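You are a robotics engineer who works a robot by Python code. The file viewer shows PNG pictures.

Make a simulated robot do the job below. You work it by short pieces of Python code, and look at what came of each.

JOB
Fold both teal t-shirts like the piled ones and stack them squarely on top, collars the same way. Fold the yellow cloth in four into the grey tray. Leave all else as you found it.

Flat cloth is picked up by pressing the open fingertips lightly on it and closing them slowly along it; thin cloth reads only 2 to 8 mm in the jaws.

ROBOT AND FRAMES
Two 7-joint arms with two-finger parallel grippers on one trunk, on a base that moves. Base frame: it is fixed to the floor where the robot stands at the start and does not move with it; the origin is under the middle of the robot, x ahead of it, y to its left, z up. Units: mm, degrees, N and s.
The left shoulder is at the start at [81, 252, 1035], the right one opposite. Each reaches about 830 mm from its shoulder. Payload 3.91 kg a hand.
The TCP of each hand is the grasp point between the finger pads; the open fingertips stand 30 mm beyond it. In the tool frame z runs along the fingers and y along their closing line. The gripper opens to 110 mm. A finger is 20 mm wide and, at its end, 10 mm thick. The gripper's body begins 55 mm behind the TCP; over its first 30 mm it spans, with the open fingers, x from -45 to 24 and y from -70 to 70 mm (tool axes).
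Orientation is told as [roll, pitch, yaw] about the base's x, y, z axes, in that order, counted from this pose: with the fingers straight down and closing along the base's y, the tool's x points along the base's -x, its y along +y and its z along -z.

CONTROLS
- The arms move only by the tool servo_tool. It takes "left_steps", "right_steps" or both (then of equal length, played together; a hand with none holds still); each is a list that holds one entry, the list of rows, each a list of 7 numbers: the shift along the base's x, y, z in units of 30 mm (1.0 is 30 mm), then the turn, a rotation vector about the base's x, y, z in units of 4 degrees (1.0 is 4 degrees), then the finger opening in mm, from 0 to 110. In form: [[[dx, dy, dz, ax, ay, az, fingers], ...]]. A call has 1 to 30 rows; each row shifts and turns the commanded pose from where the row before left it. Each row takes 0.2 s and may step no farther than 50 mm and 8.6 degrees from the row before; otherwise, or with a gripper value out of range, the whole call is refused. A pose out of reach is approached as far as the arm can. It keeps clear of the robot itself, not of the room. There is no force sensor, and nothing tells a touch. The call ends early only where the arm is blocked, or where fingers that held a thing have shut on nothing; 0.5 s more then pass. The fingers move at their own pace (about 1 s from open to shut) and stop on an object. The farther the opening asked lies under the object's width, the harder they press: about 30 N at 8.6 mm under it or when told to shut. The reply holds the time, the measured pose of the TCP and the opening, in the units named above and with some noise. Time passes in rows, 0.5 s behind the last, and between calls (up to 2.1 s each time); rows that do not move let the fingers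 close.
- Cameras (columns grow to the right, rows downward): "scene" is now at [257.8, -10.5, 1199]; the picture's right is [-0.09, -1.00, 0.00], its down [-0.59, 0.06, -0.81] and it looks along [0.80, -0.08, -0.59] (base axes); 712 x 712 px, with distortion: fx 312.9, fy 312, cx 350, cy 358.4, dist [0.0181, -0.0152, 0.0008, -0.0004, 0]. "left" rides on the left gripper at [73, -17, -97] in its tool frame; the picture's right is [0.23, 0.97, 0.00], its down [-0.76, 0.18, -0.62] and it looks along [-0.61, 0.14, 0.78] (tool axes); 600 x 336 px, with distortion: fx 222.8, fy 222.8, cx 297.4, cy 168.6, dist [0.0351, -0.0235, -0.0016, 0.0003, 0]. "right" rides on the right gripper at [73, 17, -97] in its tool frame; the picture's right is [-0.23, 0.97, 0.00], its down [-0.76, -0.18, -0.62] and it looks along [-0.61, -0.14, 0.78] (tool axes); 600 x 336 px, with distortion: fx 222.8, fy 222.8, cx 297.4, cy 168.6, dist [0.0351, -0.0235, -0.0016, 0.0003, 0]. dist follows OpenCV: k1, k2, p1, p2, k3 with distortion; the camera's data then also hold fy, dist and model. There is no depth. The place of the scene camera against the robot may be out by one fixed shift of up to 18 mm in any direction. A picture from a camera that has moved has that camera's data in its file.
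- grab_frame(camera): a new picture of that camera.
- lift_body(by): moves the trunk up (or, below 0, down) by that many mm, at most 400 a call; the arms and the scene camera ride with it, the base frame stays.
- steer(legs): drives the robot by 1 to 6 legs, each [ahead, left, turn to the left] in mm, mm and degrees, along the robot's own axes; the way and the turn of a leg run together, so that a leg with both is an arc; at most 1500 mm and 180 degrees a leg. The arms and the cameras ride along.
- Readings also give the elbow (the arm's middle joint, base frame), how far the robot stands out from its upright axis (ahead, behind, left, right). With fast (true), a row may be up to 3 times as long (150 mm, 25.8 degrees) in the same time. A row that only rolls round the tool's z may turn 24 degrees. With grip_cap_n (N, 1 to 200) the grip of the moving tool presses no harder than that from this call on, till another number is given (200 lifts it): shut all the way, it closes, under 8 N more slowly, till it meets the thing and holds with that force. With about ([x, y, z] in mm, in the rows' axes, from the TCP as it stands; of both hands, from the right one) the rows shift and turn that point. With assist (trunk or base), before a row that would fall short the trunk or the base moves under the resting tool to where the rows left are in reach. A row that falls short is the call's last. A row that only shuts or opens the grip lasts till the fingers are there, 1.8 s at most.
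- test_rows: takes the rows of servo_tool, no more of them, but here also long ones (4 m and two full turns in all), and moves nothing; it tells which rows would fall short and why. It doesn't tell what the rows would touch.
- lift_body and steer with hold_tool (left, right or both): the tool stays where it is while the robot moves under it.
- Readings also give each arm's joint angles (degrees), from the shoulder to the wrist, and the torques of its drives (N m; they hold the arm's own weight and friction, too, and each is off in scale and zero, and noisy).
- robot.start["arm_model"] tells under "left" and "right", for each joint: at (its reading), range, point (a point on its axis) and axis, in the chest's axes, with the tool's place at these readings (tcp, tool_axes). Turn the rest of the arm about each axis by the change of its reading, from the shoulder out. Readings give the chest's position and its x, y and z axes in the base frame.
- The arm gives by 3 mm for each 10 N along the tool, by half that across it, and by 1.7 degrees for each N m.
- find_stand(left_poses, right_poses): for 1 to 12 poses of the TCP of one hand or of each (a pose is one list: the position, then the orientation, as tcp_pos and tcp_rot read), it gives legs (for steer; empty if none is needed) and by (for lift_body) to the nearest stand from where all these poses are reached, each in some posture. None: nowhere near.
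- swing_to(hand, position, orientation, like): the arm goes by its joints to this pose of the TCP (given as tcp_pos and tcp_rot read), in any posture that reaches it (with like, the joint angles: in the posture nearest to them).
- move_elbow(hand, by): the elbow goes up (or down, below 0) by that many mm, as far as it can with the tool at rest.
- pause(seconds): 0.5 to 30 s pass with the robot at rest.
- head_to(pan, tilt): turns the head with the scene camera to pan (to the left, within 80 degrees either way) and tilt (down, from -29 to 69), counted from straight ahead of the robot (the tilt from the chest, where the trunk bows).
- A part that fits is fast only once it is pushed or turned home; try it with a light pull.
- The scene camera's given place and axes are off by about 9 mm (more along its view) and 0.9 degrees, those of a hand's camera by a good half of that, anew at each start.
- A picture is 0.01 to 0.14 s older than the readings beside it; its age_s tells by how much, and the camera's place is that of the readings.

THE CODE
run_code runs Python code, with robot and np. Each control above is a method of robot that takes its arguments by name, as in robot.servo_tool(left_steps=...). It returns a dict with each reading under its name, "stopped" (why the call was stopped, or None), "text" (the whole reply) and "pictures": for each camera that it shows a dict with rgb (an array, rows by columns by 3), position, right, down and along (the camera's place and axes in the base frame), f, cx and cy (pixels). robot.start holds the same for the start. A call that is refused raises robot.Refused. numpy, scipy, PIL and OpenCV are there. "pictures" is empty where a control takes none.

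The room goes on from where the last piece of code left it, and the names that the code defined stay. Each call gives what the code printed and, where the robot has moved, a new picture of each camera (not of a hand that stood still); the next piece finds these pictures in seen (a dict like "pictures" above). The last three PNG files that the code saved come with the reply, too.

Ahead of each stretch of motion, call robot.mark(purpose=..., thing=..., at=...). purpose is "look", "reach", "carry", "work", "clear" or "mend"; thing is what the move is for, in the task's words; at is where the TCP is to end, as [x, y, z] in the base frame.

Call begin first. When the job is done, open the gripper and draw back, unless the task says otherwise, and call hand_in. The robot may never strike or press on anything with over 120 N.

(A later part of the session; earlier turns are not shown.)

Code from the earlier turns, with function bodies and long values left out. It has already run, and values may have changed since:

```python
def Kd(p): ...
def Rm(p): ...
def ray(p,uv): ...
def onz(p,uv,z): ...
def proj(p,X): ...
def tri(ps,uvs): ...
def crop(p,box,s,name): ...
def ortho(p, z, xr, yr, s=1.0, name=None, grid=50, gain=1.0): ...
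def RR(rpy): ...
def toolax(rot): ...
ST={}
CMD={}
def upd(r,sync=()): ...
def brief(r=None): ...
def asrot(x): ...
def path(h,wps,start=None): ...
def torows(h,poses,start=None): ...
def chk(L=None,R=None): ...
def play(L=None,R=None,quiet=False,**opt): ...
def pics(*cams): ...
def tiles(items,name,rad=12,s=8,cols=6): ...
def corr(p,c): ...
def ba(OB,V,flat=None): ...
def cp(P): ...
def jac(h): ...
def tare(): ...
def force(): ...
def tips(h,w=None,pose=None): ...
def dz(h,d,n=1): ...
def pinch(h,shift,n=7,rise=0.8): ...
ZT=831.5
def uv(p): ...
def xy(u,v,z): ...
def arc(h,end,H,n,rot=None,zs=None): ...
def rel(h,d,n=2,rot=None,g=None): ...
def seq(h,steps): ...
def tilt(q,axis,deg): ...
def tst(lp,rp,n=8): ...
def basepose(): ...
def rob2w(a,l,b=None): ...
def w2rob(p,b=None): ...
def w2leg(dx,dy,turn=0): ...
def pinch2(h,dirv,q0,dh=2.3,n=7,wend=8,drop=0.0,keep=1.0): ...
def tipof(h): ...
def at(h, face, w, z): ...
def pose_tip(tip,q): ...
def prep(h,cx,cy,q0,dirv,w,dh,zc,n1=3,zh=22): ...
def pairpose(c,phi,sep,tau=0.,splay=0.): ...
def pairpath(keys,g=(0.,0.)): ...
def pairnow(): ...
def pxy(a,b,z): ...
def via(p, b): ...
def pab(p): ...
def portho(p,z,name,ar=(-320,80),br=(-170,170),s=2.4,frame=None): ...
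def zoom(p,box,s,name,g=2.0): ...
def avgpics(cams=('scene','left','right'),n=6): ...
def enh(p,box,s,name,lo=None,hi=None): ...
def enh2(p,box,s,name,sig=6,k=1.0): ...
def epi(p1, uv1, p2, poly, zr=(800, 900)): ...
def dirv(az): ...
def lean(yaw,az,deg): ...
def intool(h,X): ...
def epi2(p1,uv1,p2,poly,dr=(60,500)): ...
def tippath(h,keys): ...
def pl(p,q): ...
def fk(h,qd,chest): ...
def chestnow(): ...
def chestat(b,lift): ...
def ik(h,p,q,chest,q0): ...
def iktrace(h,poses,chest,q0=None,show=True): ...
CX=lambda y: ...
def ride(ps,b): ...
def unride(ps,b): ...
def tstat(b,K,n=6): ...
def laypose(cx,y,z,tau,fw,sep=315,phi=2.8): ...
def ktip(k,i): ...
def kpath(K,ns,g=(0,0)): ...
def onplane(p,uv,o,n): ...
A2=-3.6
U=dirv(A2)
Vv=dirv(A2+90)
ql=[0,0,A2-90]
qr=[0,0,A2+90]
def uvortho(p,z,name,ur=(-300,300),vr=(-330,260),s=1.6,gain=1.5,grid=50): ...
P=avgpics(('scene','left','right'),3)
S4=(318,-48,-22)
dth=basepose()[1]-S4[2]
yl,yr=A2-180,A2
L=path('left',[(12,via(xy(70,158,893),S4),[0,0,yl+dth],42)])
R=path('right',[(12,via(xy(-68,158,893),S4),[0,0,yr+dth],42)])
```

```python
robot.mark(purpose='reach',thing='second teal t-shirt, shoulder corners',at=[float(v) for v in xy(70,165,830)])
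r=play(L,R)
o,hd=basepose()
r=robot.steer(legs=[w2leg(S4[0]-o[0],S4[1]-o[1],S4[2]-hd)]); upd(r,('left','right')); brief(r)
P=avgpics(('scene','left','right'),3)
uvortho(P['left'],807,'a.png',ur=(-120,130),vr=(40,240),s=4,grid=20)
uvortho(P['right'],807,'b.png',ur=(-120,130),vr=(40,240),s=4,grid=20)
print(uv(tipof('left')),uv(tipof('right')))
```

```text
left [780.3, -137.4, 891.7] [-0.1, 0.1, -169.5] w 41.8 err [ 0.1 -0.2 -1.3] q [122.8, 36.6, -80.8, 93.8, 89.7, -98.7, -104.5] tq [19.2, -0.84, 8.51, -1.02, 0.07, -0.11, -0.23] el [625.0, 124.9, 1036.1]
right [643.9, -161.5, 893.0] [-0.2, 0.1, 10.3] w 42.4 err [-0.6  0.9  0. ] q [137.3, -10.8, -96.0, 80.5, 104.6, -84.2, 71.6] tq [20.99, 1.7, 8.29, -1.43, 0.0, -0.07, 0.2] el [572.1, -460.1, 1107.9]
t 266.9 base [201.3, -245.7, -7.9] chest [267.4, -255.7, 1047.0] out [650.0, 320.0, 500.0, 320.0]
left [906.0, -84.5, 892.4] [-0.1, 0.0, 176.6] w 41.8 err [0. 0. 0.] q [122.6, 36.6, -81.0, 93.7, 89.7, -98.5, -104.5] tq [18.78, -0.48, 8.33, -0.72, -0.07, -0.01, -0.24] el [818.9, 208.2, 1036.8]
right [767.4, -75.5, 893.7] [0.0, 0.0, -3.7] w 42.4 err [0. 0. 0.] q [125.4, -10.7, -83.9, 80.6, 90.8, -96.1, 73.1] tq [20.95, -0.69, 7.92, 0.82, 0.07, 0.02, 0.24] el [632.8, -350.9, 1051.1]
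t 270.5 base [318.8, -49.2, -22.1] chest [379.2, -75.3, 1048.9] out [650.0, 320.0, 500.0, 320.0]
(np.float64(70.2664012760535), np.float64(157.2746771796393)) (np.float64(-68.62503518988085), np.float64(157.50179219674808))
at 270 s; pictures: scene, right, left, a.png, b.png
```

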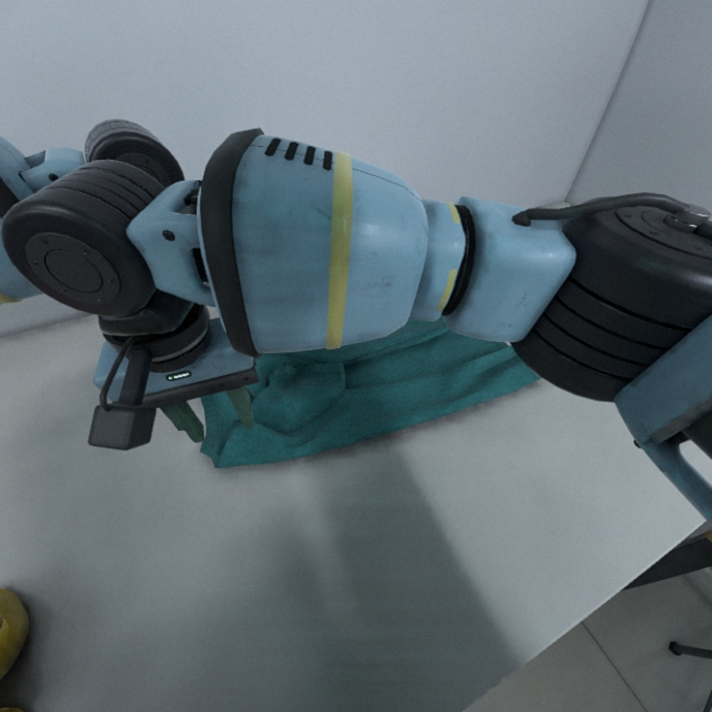

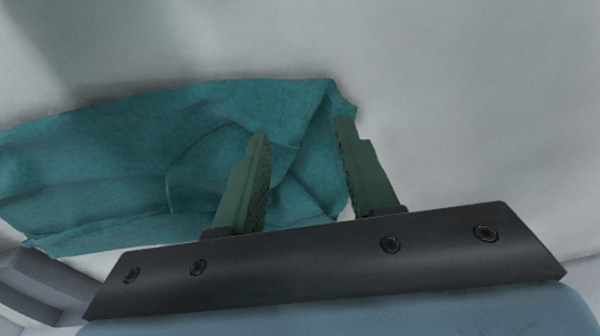

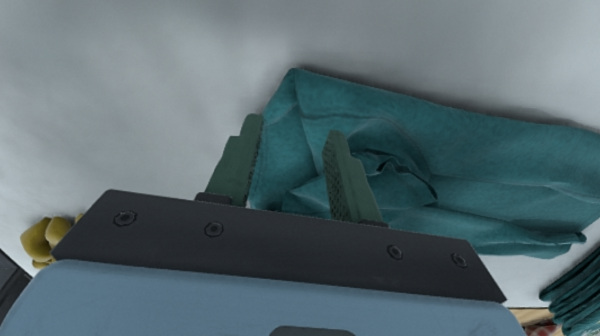

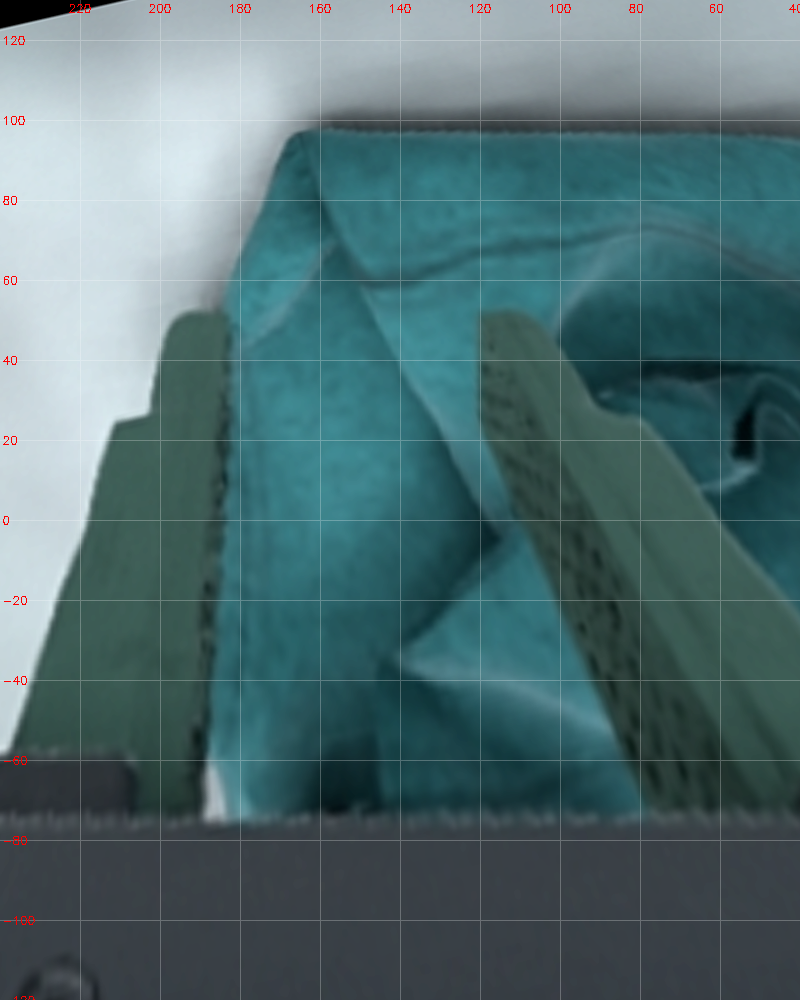

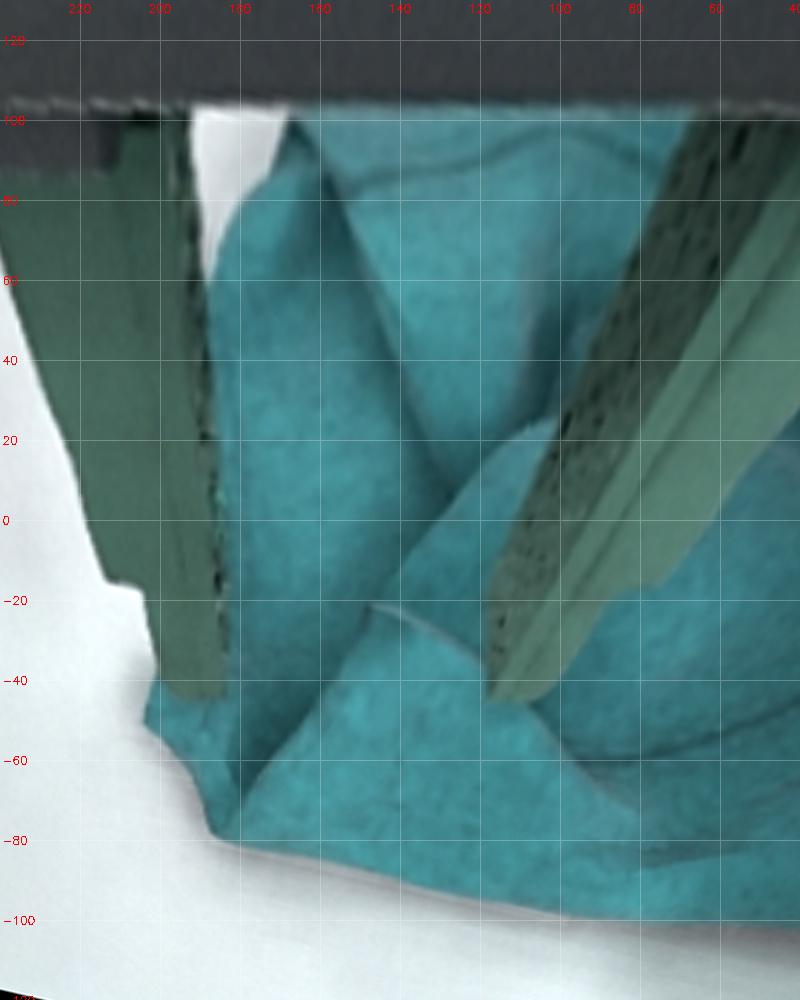

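```python
ql=[0,0,yl]; qr=[0,0,yr]
a=xy(69,146.5,0); b=xy(-62,160.5,0)
CMD['left']=CMD['left'][:2]+(42.,); CMD['right']=CMD['right'][:2]+(42.,)
L=prep('left',a[0],a[1],ql,-Vv,42,2.3,829.8,n1=3,zh=20); R=prep('right',b[0],b[1],qr,-Vv,42,2.3,829.8,n1=3,zh=20)
chk(L,R)
r=play(L,R)
P=pics('left','right')
zoom(P['right'],(200,70,400,200),5,'a.png',1.5)
zoom(P['left'],(200,70,400,200),5,'b.png',1.5)
```

```text
left 6 max step 17.7 max turn 0.88
right 6 max step 18.0 max turn 0.84
every row is in reach
left [904.4, -93.5, 832.4] [2.6, 0.4, 176.6] w 41.7 err [0.3 0.3 2.6] q [116.0, 36.9, -82.0, 94.6, 84.5, -91.3, -104.4] tq [15.15, -0.66, 6.54, -0.67, -0.02, 0.17, -0.2] el [817.0, 211.0, 1003.9]
right [774.7, -71.3, 833.2] [-2.4, -0.2, -3.7] w 42.4 err [0.4 0.3 3.4] q [120.3, -12.8, -89.1, 77.5, 85.5, -93.1, 72.0] tq [17.67, -2.44, 5.26, 1.05, 0.31, 0.13, 0.22] el [634.0, -337.9, 1020.3]
t 272.0 base [319.0, -48.9, -22.1] chest [378.9, -74.9, 1049.0] out [650.0, 320.0, 500.0, 320.0]
at 272 s; pictures: scene, right, left, a.png, b.png
```

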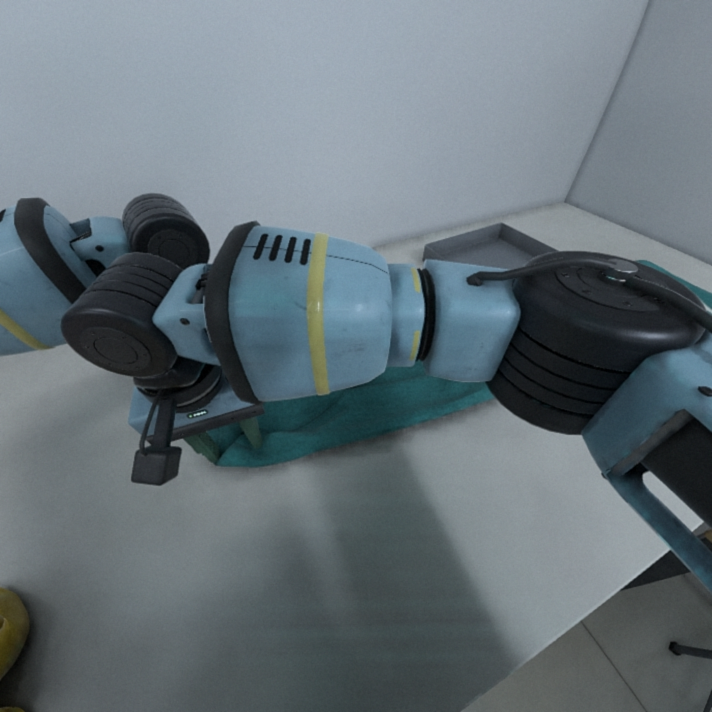

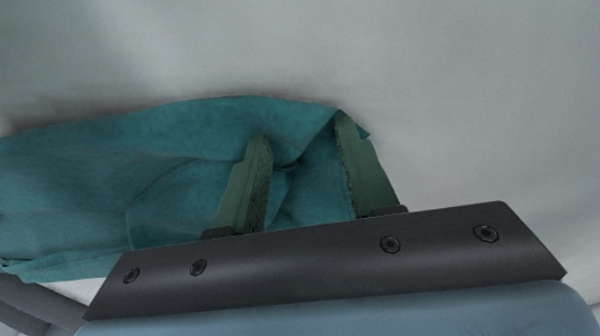

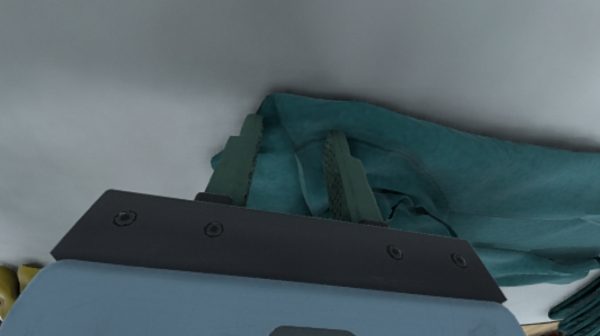

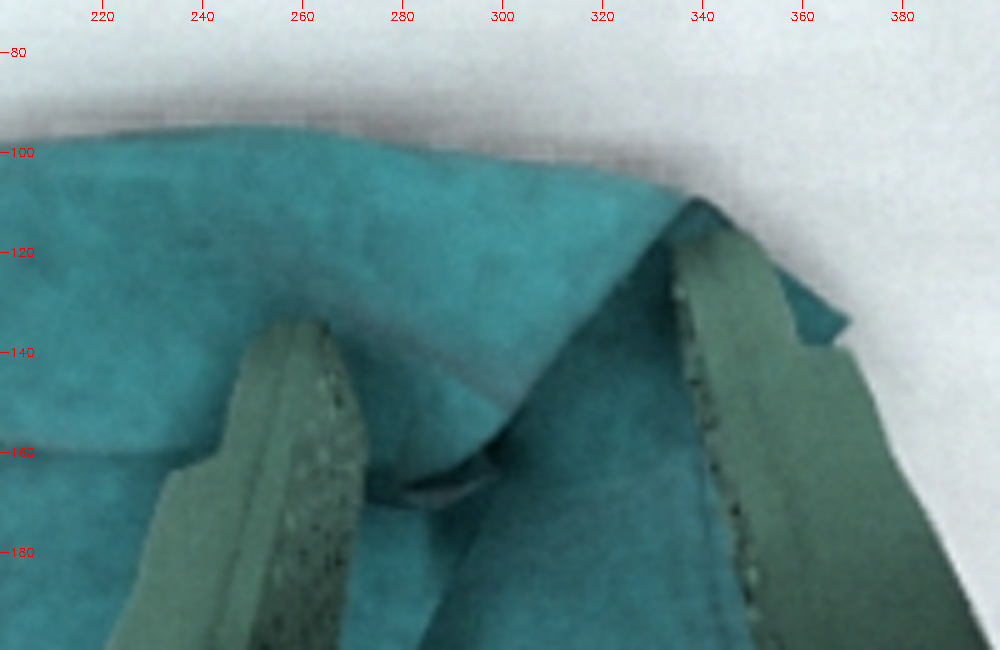

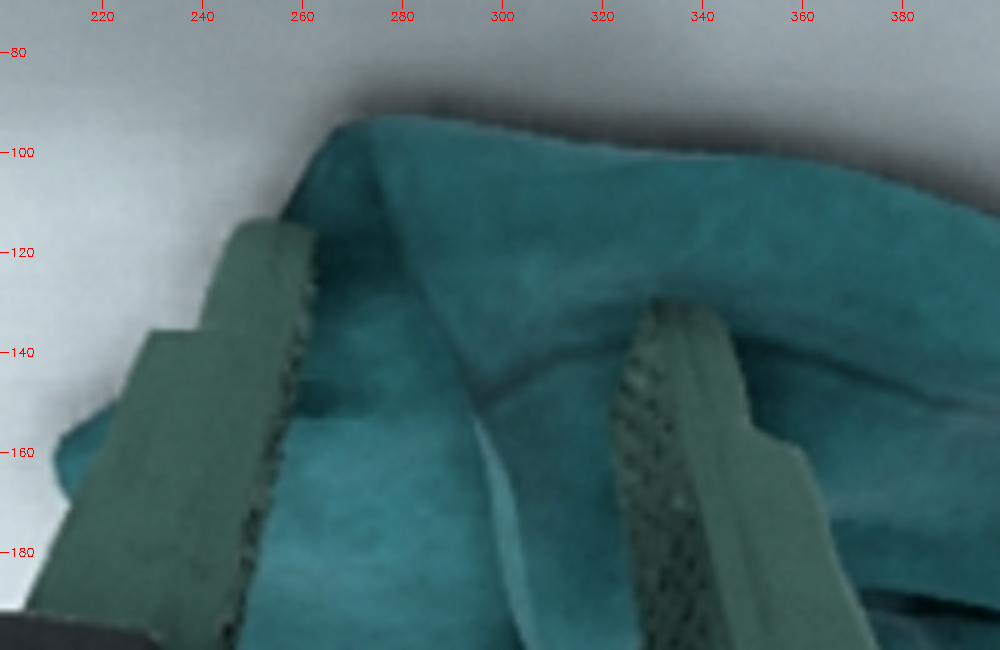

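```python
robot.mark(purpose="work",thing="second teal t-shirt, pinch shoulder corners",at=[float(v) for v in xy(69,130,830)])
r=play(pinch2('left',-Vv,ql),pinch2('right',-Vv,qr))
P=pics('left','right')
zoom(P['right'],(200,70,400,200),5,'a.png',1.5)
zoom(P['left'],(200,70,400,200),5,'b.png',1.5)
print(uv(tipof('left')),uv(tipof('right')))
```

```text
t: 274.4
left_tcp_pos: [903.8, -108.0, 834.1]
left_tcp_rot: [7.5, 0.4, 176.4]
left_grip_width: 9.3
left_joint angles: [115.1, 37.1, -80.7, 94.9, 85.1, -87.3, -104.7]
left_joint torques: [16.74, 0.66, 7.48, 0.32, -0.01, 0.09, -0.2]
left_elbow: [816.0, 212.0, 1001.0]
right_tcp_pos: [774.1, -84.2, 834.3]
right_tcp_rot: [-7.0, -0.4, -3.4]
right_grip_width: 9.5
right_joint angles: [122.3, -13.2, -91.4, 77.3, 86.5, -95.2, 71.9]
right_joint torques: [19.73, -1.79, 6.79, 0.33, 0.09, -0.25, 0.17]
right_elbow: [634.0, -335.9, 1029.9]
left joints allow a turn about the tool's z of: [60.0, -280.0]
right j
STOPPED stopped in row 7 (left hand): the held thing left the tool; the commanded pose is now the measured one
left [903.8, -108.0, 834.1] [7.5, 0.4, 176.4] w 9.3 err [0.6 0.3 4.5] q [115.1, 37.1, -80.7, 94.9, 85.1, -87.3, -104.7] tq [16.74, 0.66, 7.48, 0.32, -0.01, 0.09, -0.2] el [816.0, 212.0, 1001.0]
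right [774.1, -84.2, 834.3] [-7.0, -0.4, -3.4] w 9.5 err [0.7 1.9 4.7] q [122.3, -13.2, -91.4, 77.3, 86.5, -95.2, 71.9] tq [19.73, -1.79, 6.79, 0.33, 0.09, -0.25, 0.17] el [634.0, -335.9, 1029.9]
t 274.4 base [319.0, -49.0, -22.1] chest [379.2, -75.0, 1049.4] out [650.0, 320.0, 500.0, 320.0]
(np.float64(69.75414849188783), np.float64(129.71476462002605)) (np.float64(-61.17134106281099), np.float64(145.58432373727302))
at 274 s; pictures: scene, right, left, a.png, b.png
```

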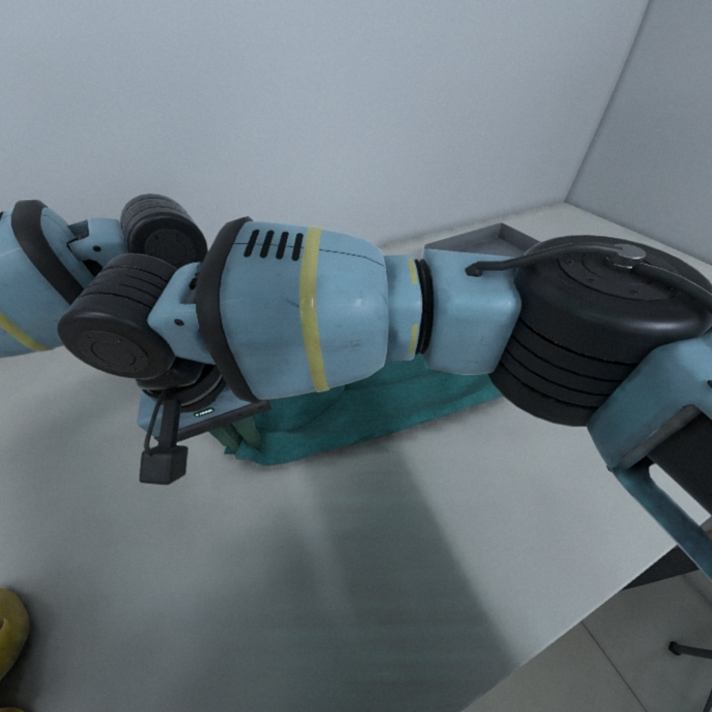

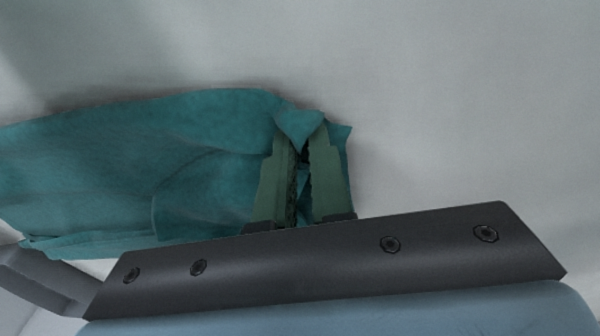

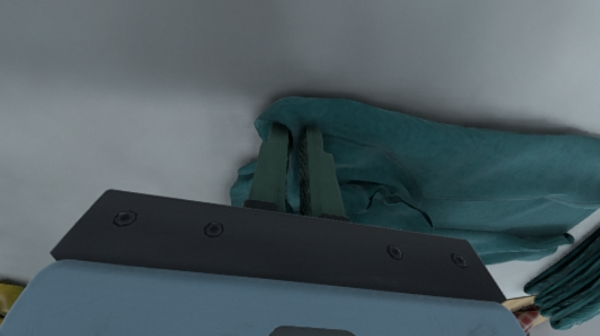

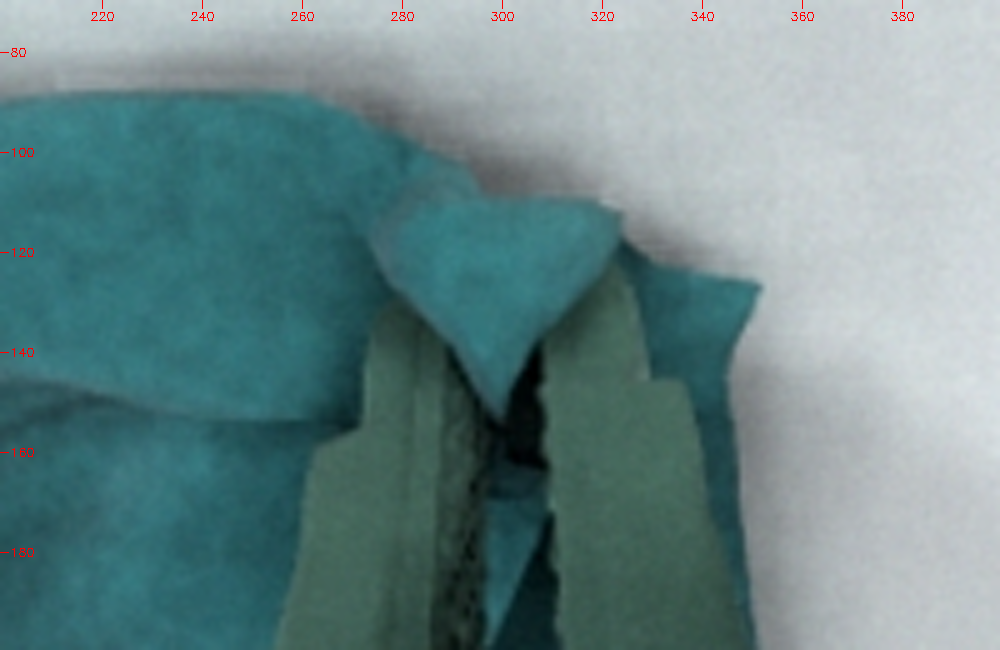

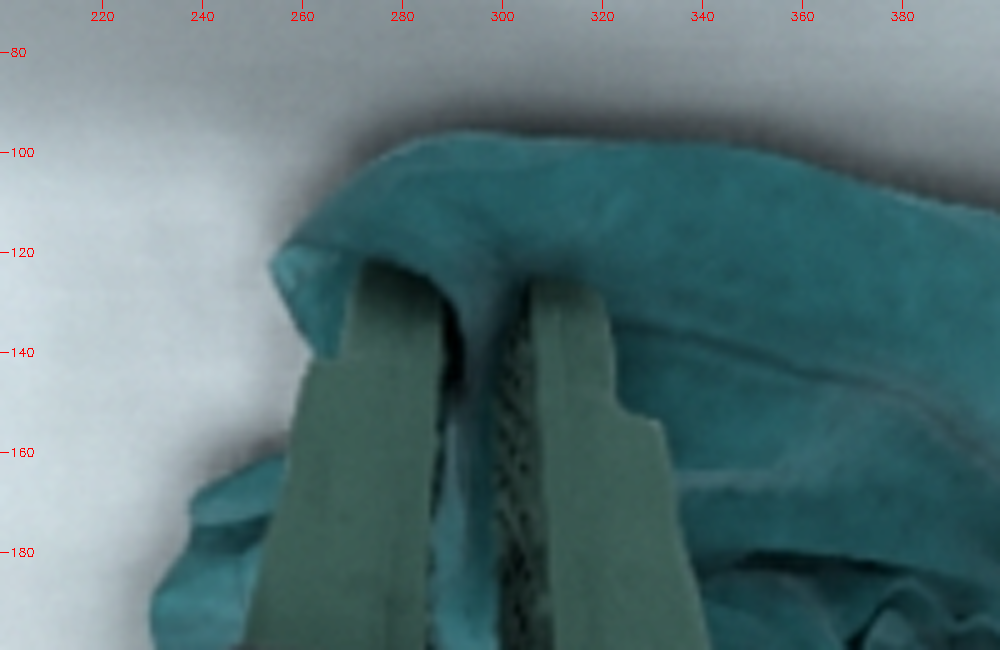

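```python
L=[(CMD['left'][0]+[0,0,-2.5],CMD['left'][1],0.)]*3; R=[(CMD['right'][0]+[0,0,-2.5],CMD['right'][1],0.)]*3
r=play(L,R)
P=avgpics(('left','right'),3)
enh(P['right'],(200,70,400,220),5,'a.png')
enh(P['left'],(200,70,400,220),5,'b.png')
```

```text
left [903.5, -108.3, 833.9] [7.7, 0.3, 176.5] w 3.9 err [-0.3 -0.3  2.3] q [114.9, 37.1, -80.6, 94.8, 85.1, -87.2, -104.7] tq [15.17, 0.19, 6.52, 0.06, 0.17, -0.15, -0.31] el [816.1, 212.0, 1000.0]
right [774.3, -84.4, 833.7] [-7.1, -0.6, -3.4] w 5.3 err [ 0.2 -0.2  1.9] q [122.2, -13.3, -91.5, 77.2, 86.2, -95.2, 71.9] tq [17.72, -2.34, 5.31, 0.64, 0.37, 0.15, 0.19] el [634.1, -334.9, 1029.9]
t 275.2 base [319.0, -48.9, -22.1] chest [378.8, -75.0, 1049.5] out [650.0, 320.0, 500.0, 320.0]
at 275 s; pictures: scene, right, left, a.png, b.png
```

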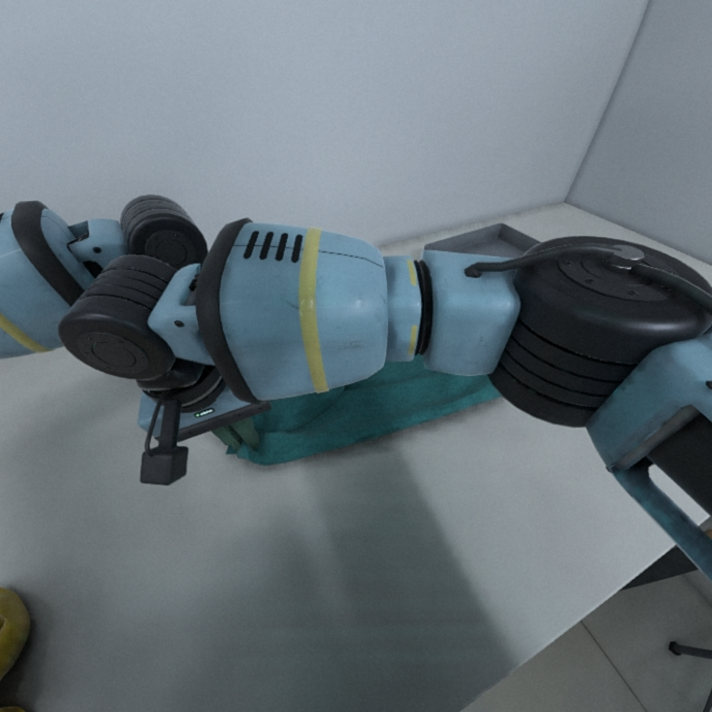

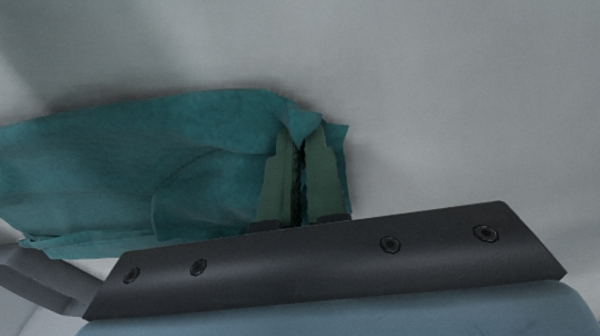

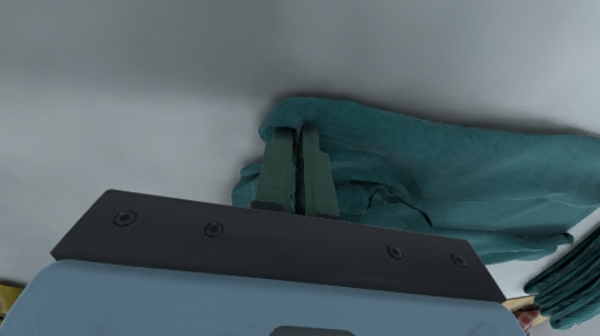

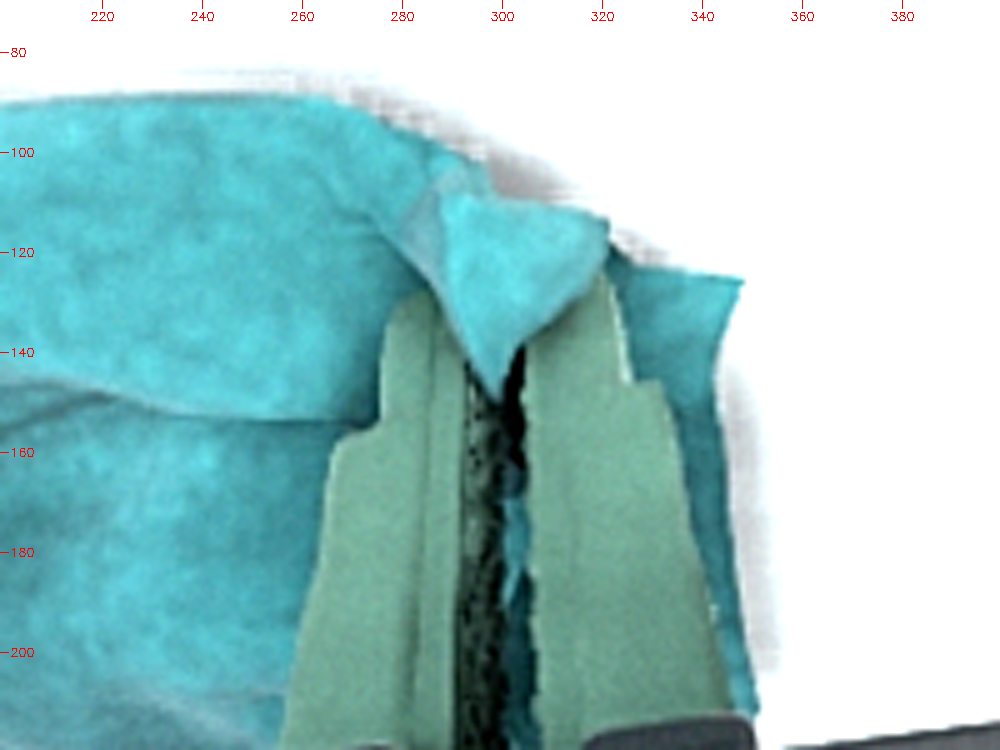

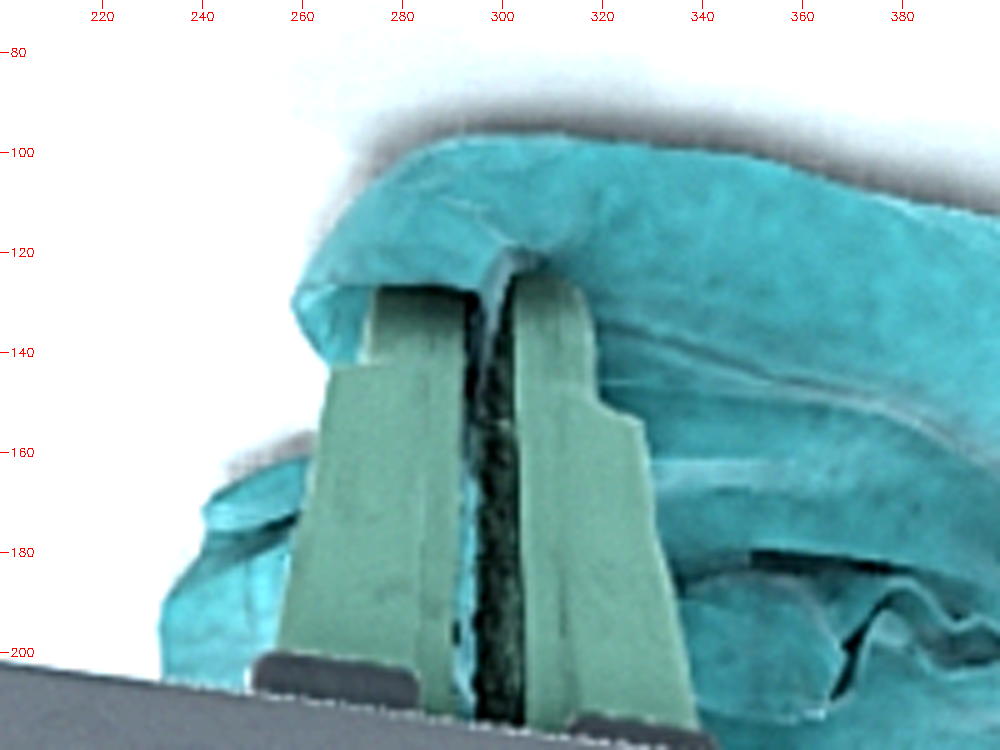

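```python
ul,vl=uv(tipof('left'));ur,vr=uv(tipof('right'))
L=path('left',[(2,xy(ul,vl-5,ZT+32),ql,None),(2,xy(ul,vl-28,ZT+74),None,None),(3,xy(ul,vl-72,ZT+100),None,None)])
R=path('right',[(2,xy(ur,vr-6,ZT+32),qr,None),(2,xy(ur-1,vr-34,ZT+76),None,None),(3,xy(ur-2,vr-88,ZT+104),None,None)])
chk(L,R)
robot.mark(purpose="work",thing="second teal t-shirt, fold in half",at=[float(v) for v in xy(70,-207,ZT+34)])
r=play(L,R)
P=avgpics(('left','right'),2)
enh(P['right'],(100,30,500,230),2.5,'a.png')
enh(P['left'],(100,30,500,230),2.5,'b.png')
```

```text
left 7 max step 24.599999999999998 max turn 3.76
right 7 max step 26.4 max turn 3.52
every row is in reach
left [899.4, -183.7, 930.2] [0.0, -0.2, 176.5] w 3.7 err [ 0.2  0.1 -1.3] q [125.3, 19.2, -79.0, 77.4, 89.4, -101.7, -103.2] tq [20.27, 0.01, 7.81, -0.6, -0.19, 0.03, -0.15] el [819.1, 108.0, 1059.1]
right [766.9, -175.5, 934.0] [0.1, 0.1, -3.5] w 4.3 err [ 0.3  0.1 -1.5] q [127.0, 4.5, -80.2, 90.4, 93.8, -100.0, 68.1] tq [22.41, -1.21, 7.83, 0.04, 0.29, -0.23, 0.24] el [610.2, -436.0, 1067.9]
t 277.1 base [319.0, -48.9, -22.1] chest [379.0, -74.6, 1053.4] out [680.0, 320.0, 410.0, 320.0]
at 277 s; pictures: scene, right, left, a.png, b.png
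```

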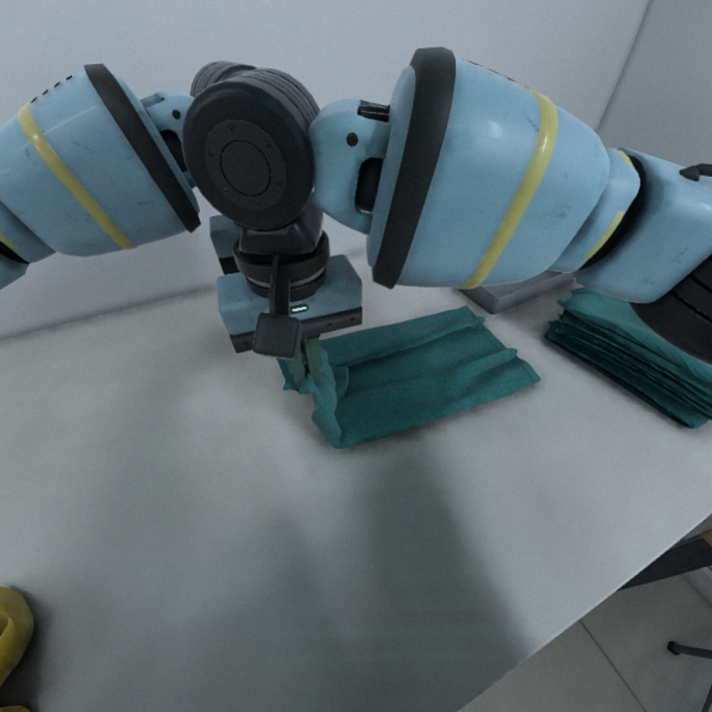

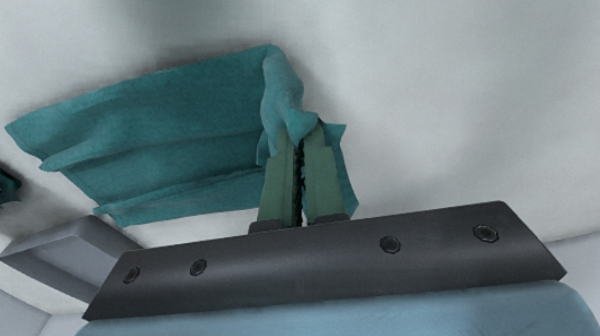

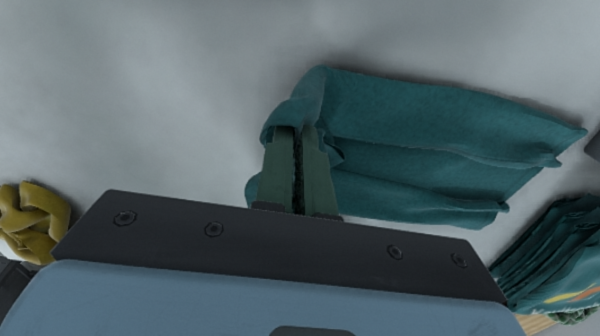

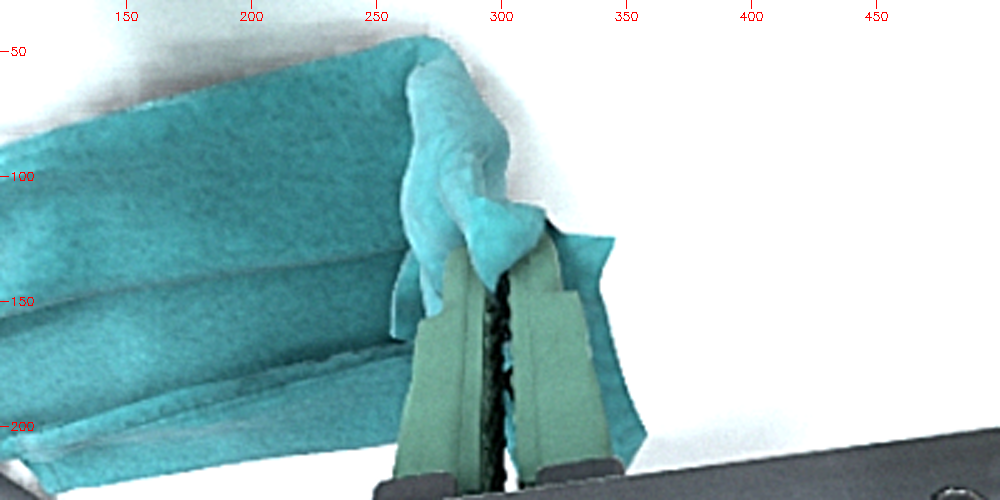

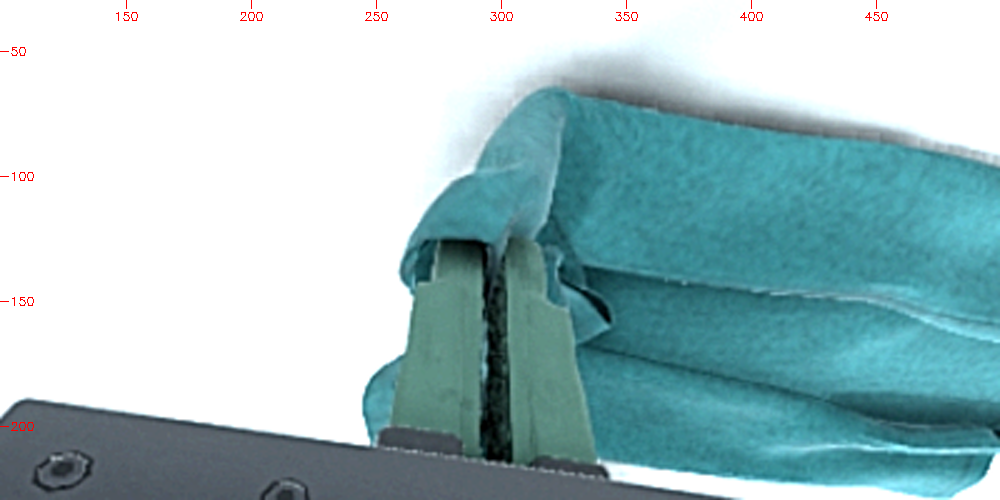

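```python
d=-203*Vv
r=robot.steer(legs=[w2leg(d[0],d[1])]); upd(r,('left','right')); brief(r)
print(uv(tipof('left')),uv(tipof('right')))
L=path('left',[(3,xy(70,-182,ZT+72),None,None),(3,xy(70,-203,ZT+36),None,None)])
R=path('right',[(3,xy(-63,-190,ZT+72),None,None),(3,xy(-63,-215,ZT+36),None,None)])
chk(L,R)
P=avgpics(('left','right'),2)
uvortho(P['left'],810,'a.png',ur=(-140,140),vr=(-330,60),s=2.5,grid=20)
uvortho(P['right'],810,'b.png',ur=(-140,140),vr=(-330,60),s=2.5,grid=20)
```

```text
left [886.3, -386.1, 930.3] [0.1, -0.2, 176.4] w 3.7 err [0. 0. 0.] q [125.2, 19.3, -79.0, 77.5, 89.4, -101.6, -103.2] tq [19.86, -0.44, 8.3, -0.92, -0.13, 0.1, -0.25] el [807.0, -95.0, 1059.0]
right [753.2, -377.7, 934.1] [0.0, 0.1, -3.6] w 4.3 err [0. 0. 0.] q [127.0, 4.5, -80.2, 90.5, 93.8, -100.1, 68.2] tq [22.77, -1.22, 7.83, 0.06, 0.3, -0.25, 0.19] el [596.9, -638.9, 1067.8]
t 279.8 base [303.1, -253.4, -22.1] chest [365.9, -275.9, 1053.4] out [680.0, 320.0, 410.0, 320.0]
(np.float64(69.4383588030856), np.float64(-145.0718767320147)) (np.float64(-63.874079582780666), np.float64(-144.9935105115918))
left 6 max step 16.200000000000003 max turn 0.0
right 6 max step 19.8 max turn 0.0
every row is in reach
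at 280 s; pictures: scene, right, left, a.png, b.png
```

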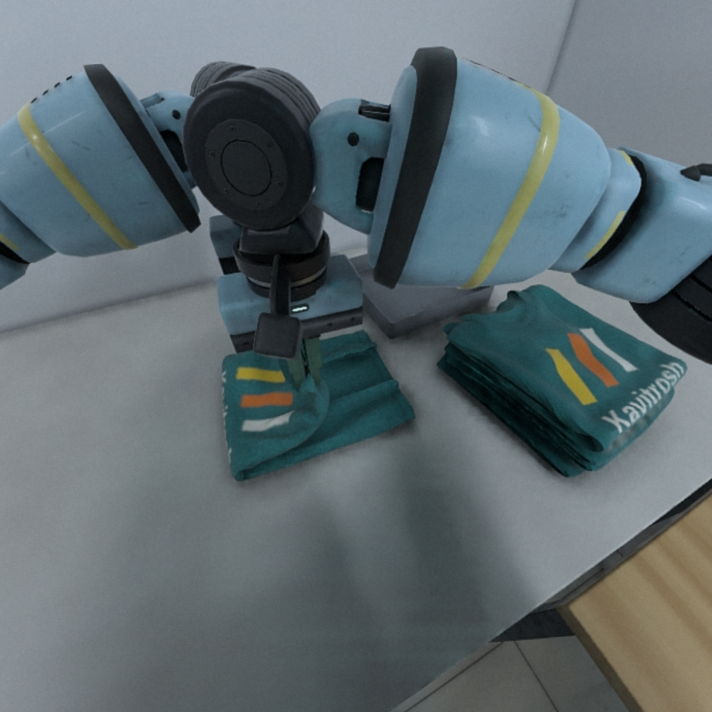

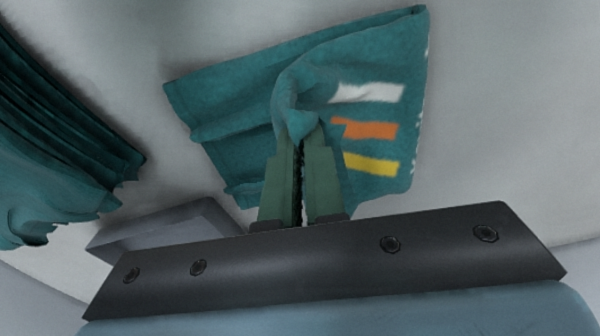

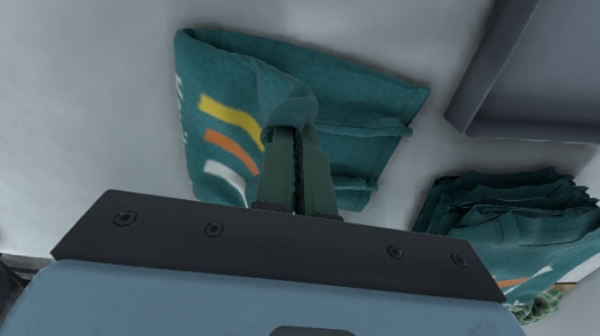

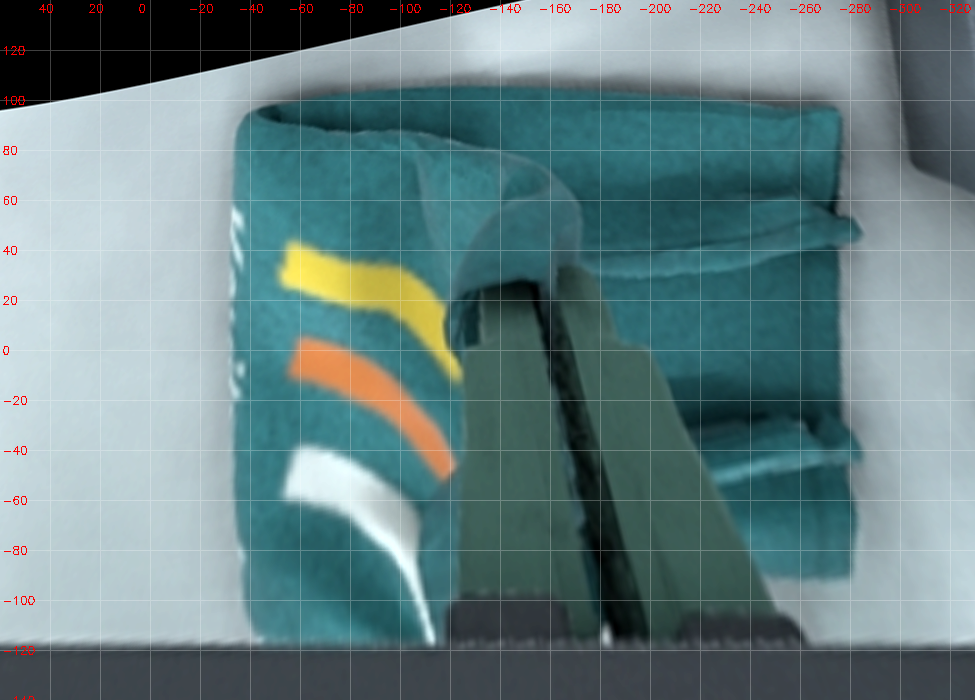

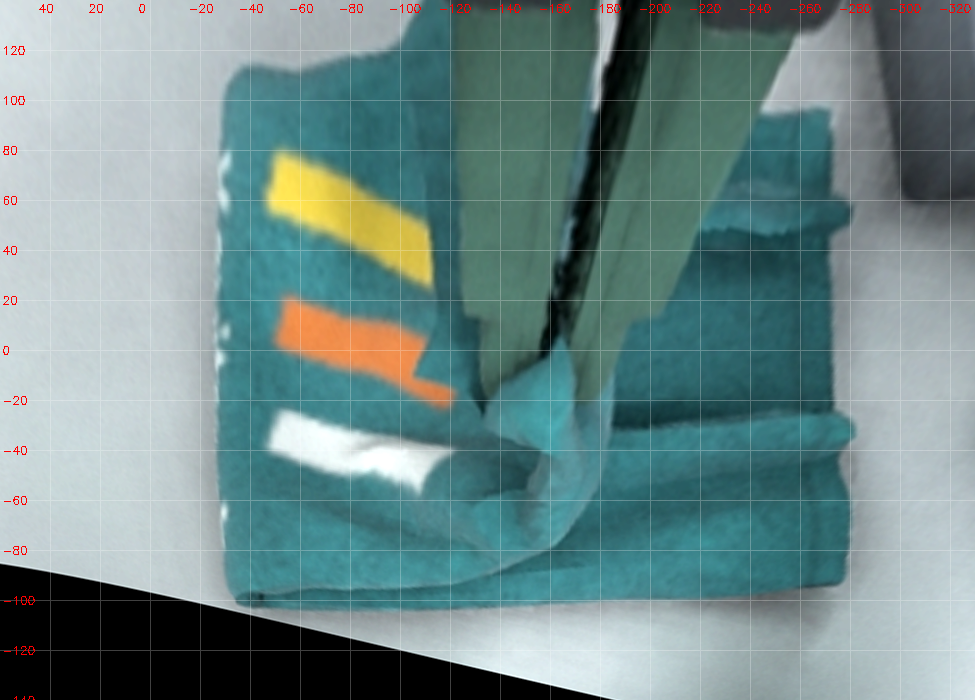

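```python
r=play(L,R)
P=avgpics(('scene','left','right'),2)
uvortho(P['left'],815,'a.png',ur=(-140,140),vr=(-330,60),s=2.5,grid=20)
uvortho(P['right'],815,'b.png',ur=(-140,140),vr=(-330,60),s=2.5,grid=20)
enh(P['scene'],(200,300,460,500),4,'c.png')
```

```text
left [882.7, -444.1, 867.8] [0.1, -0.1, 176.4] w 3.7 err [-0.4 -0.1  0.3] q [120.2, 9.7, -81.5, 67.0, 84.1, -96.1, -104.8] tq [20.57, 0.22, 7.55, -0.57, -0.28, -0.07, -0.26] el [795.0, -150.0, 1028.0]
right [749.6, -448.6, 867.7] [0.1, 0.0, -3.7] w 4.3 err [-0.  -1.   0.2] q [120.0, 15.6, -83.4, 97.4, 87.5, -96.0, 63.0] tq [22.73, -1.86, 7.86, 1.24, 0.34, -0.27, 0.19] el [567.7, -696.9, 1026.1]
t 282.0 base [303.0, -253.8, -22.1] chest [365.7, -277.0, 1053.3] out [700.0, 320.0, 350.0, 370.0]
at 282 s; pictures: scene, right, left, a.png, b.png, c.png
```

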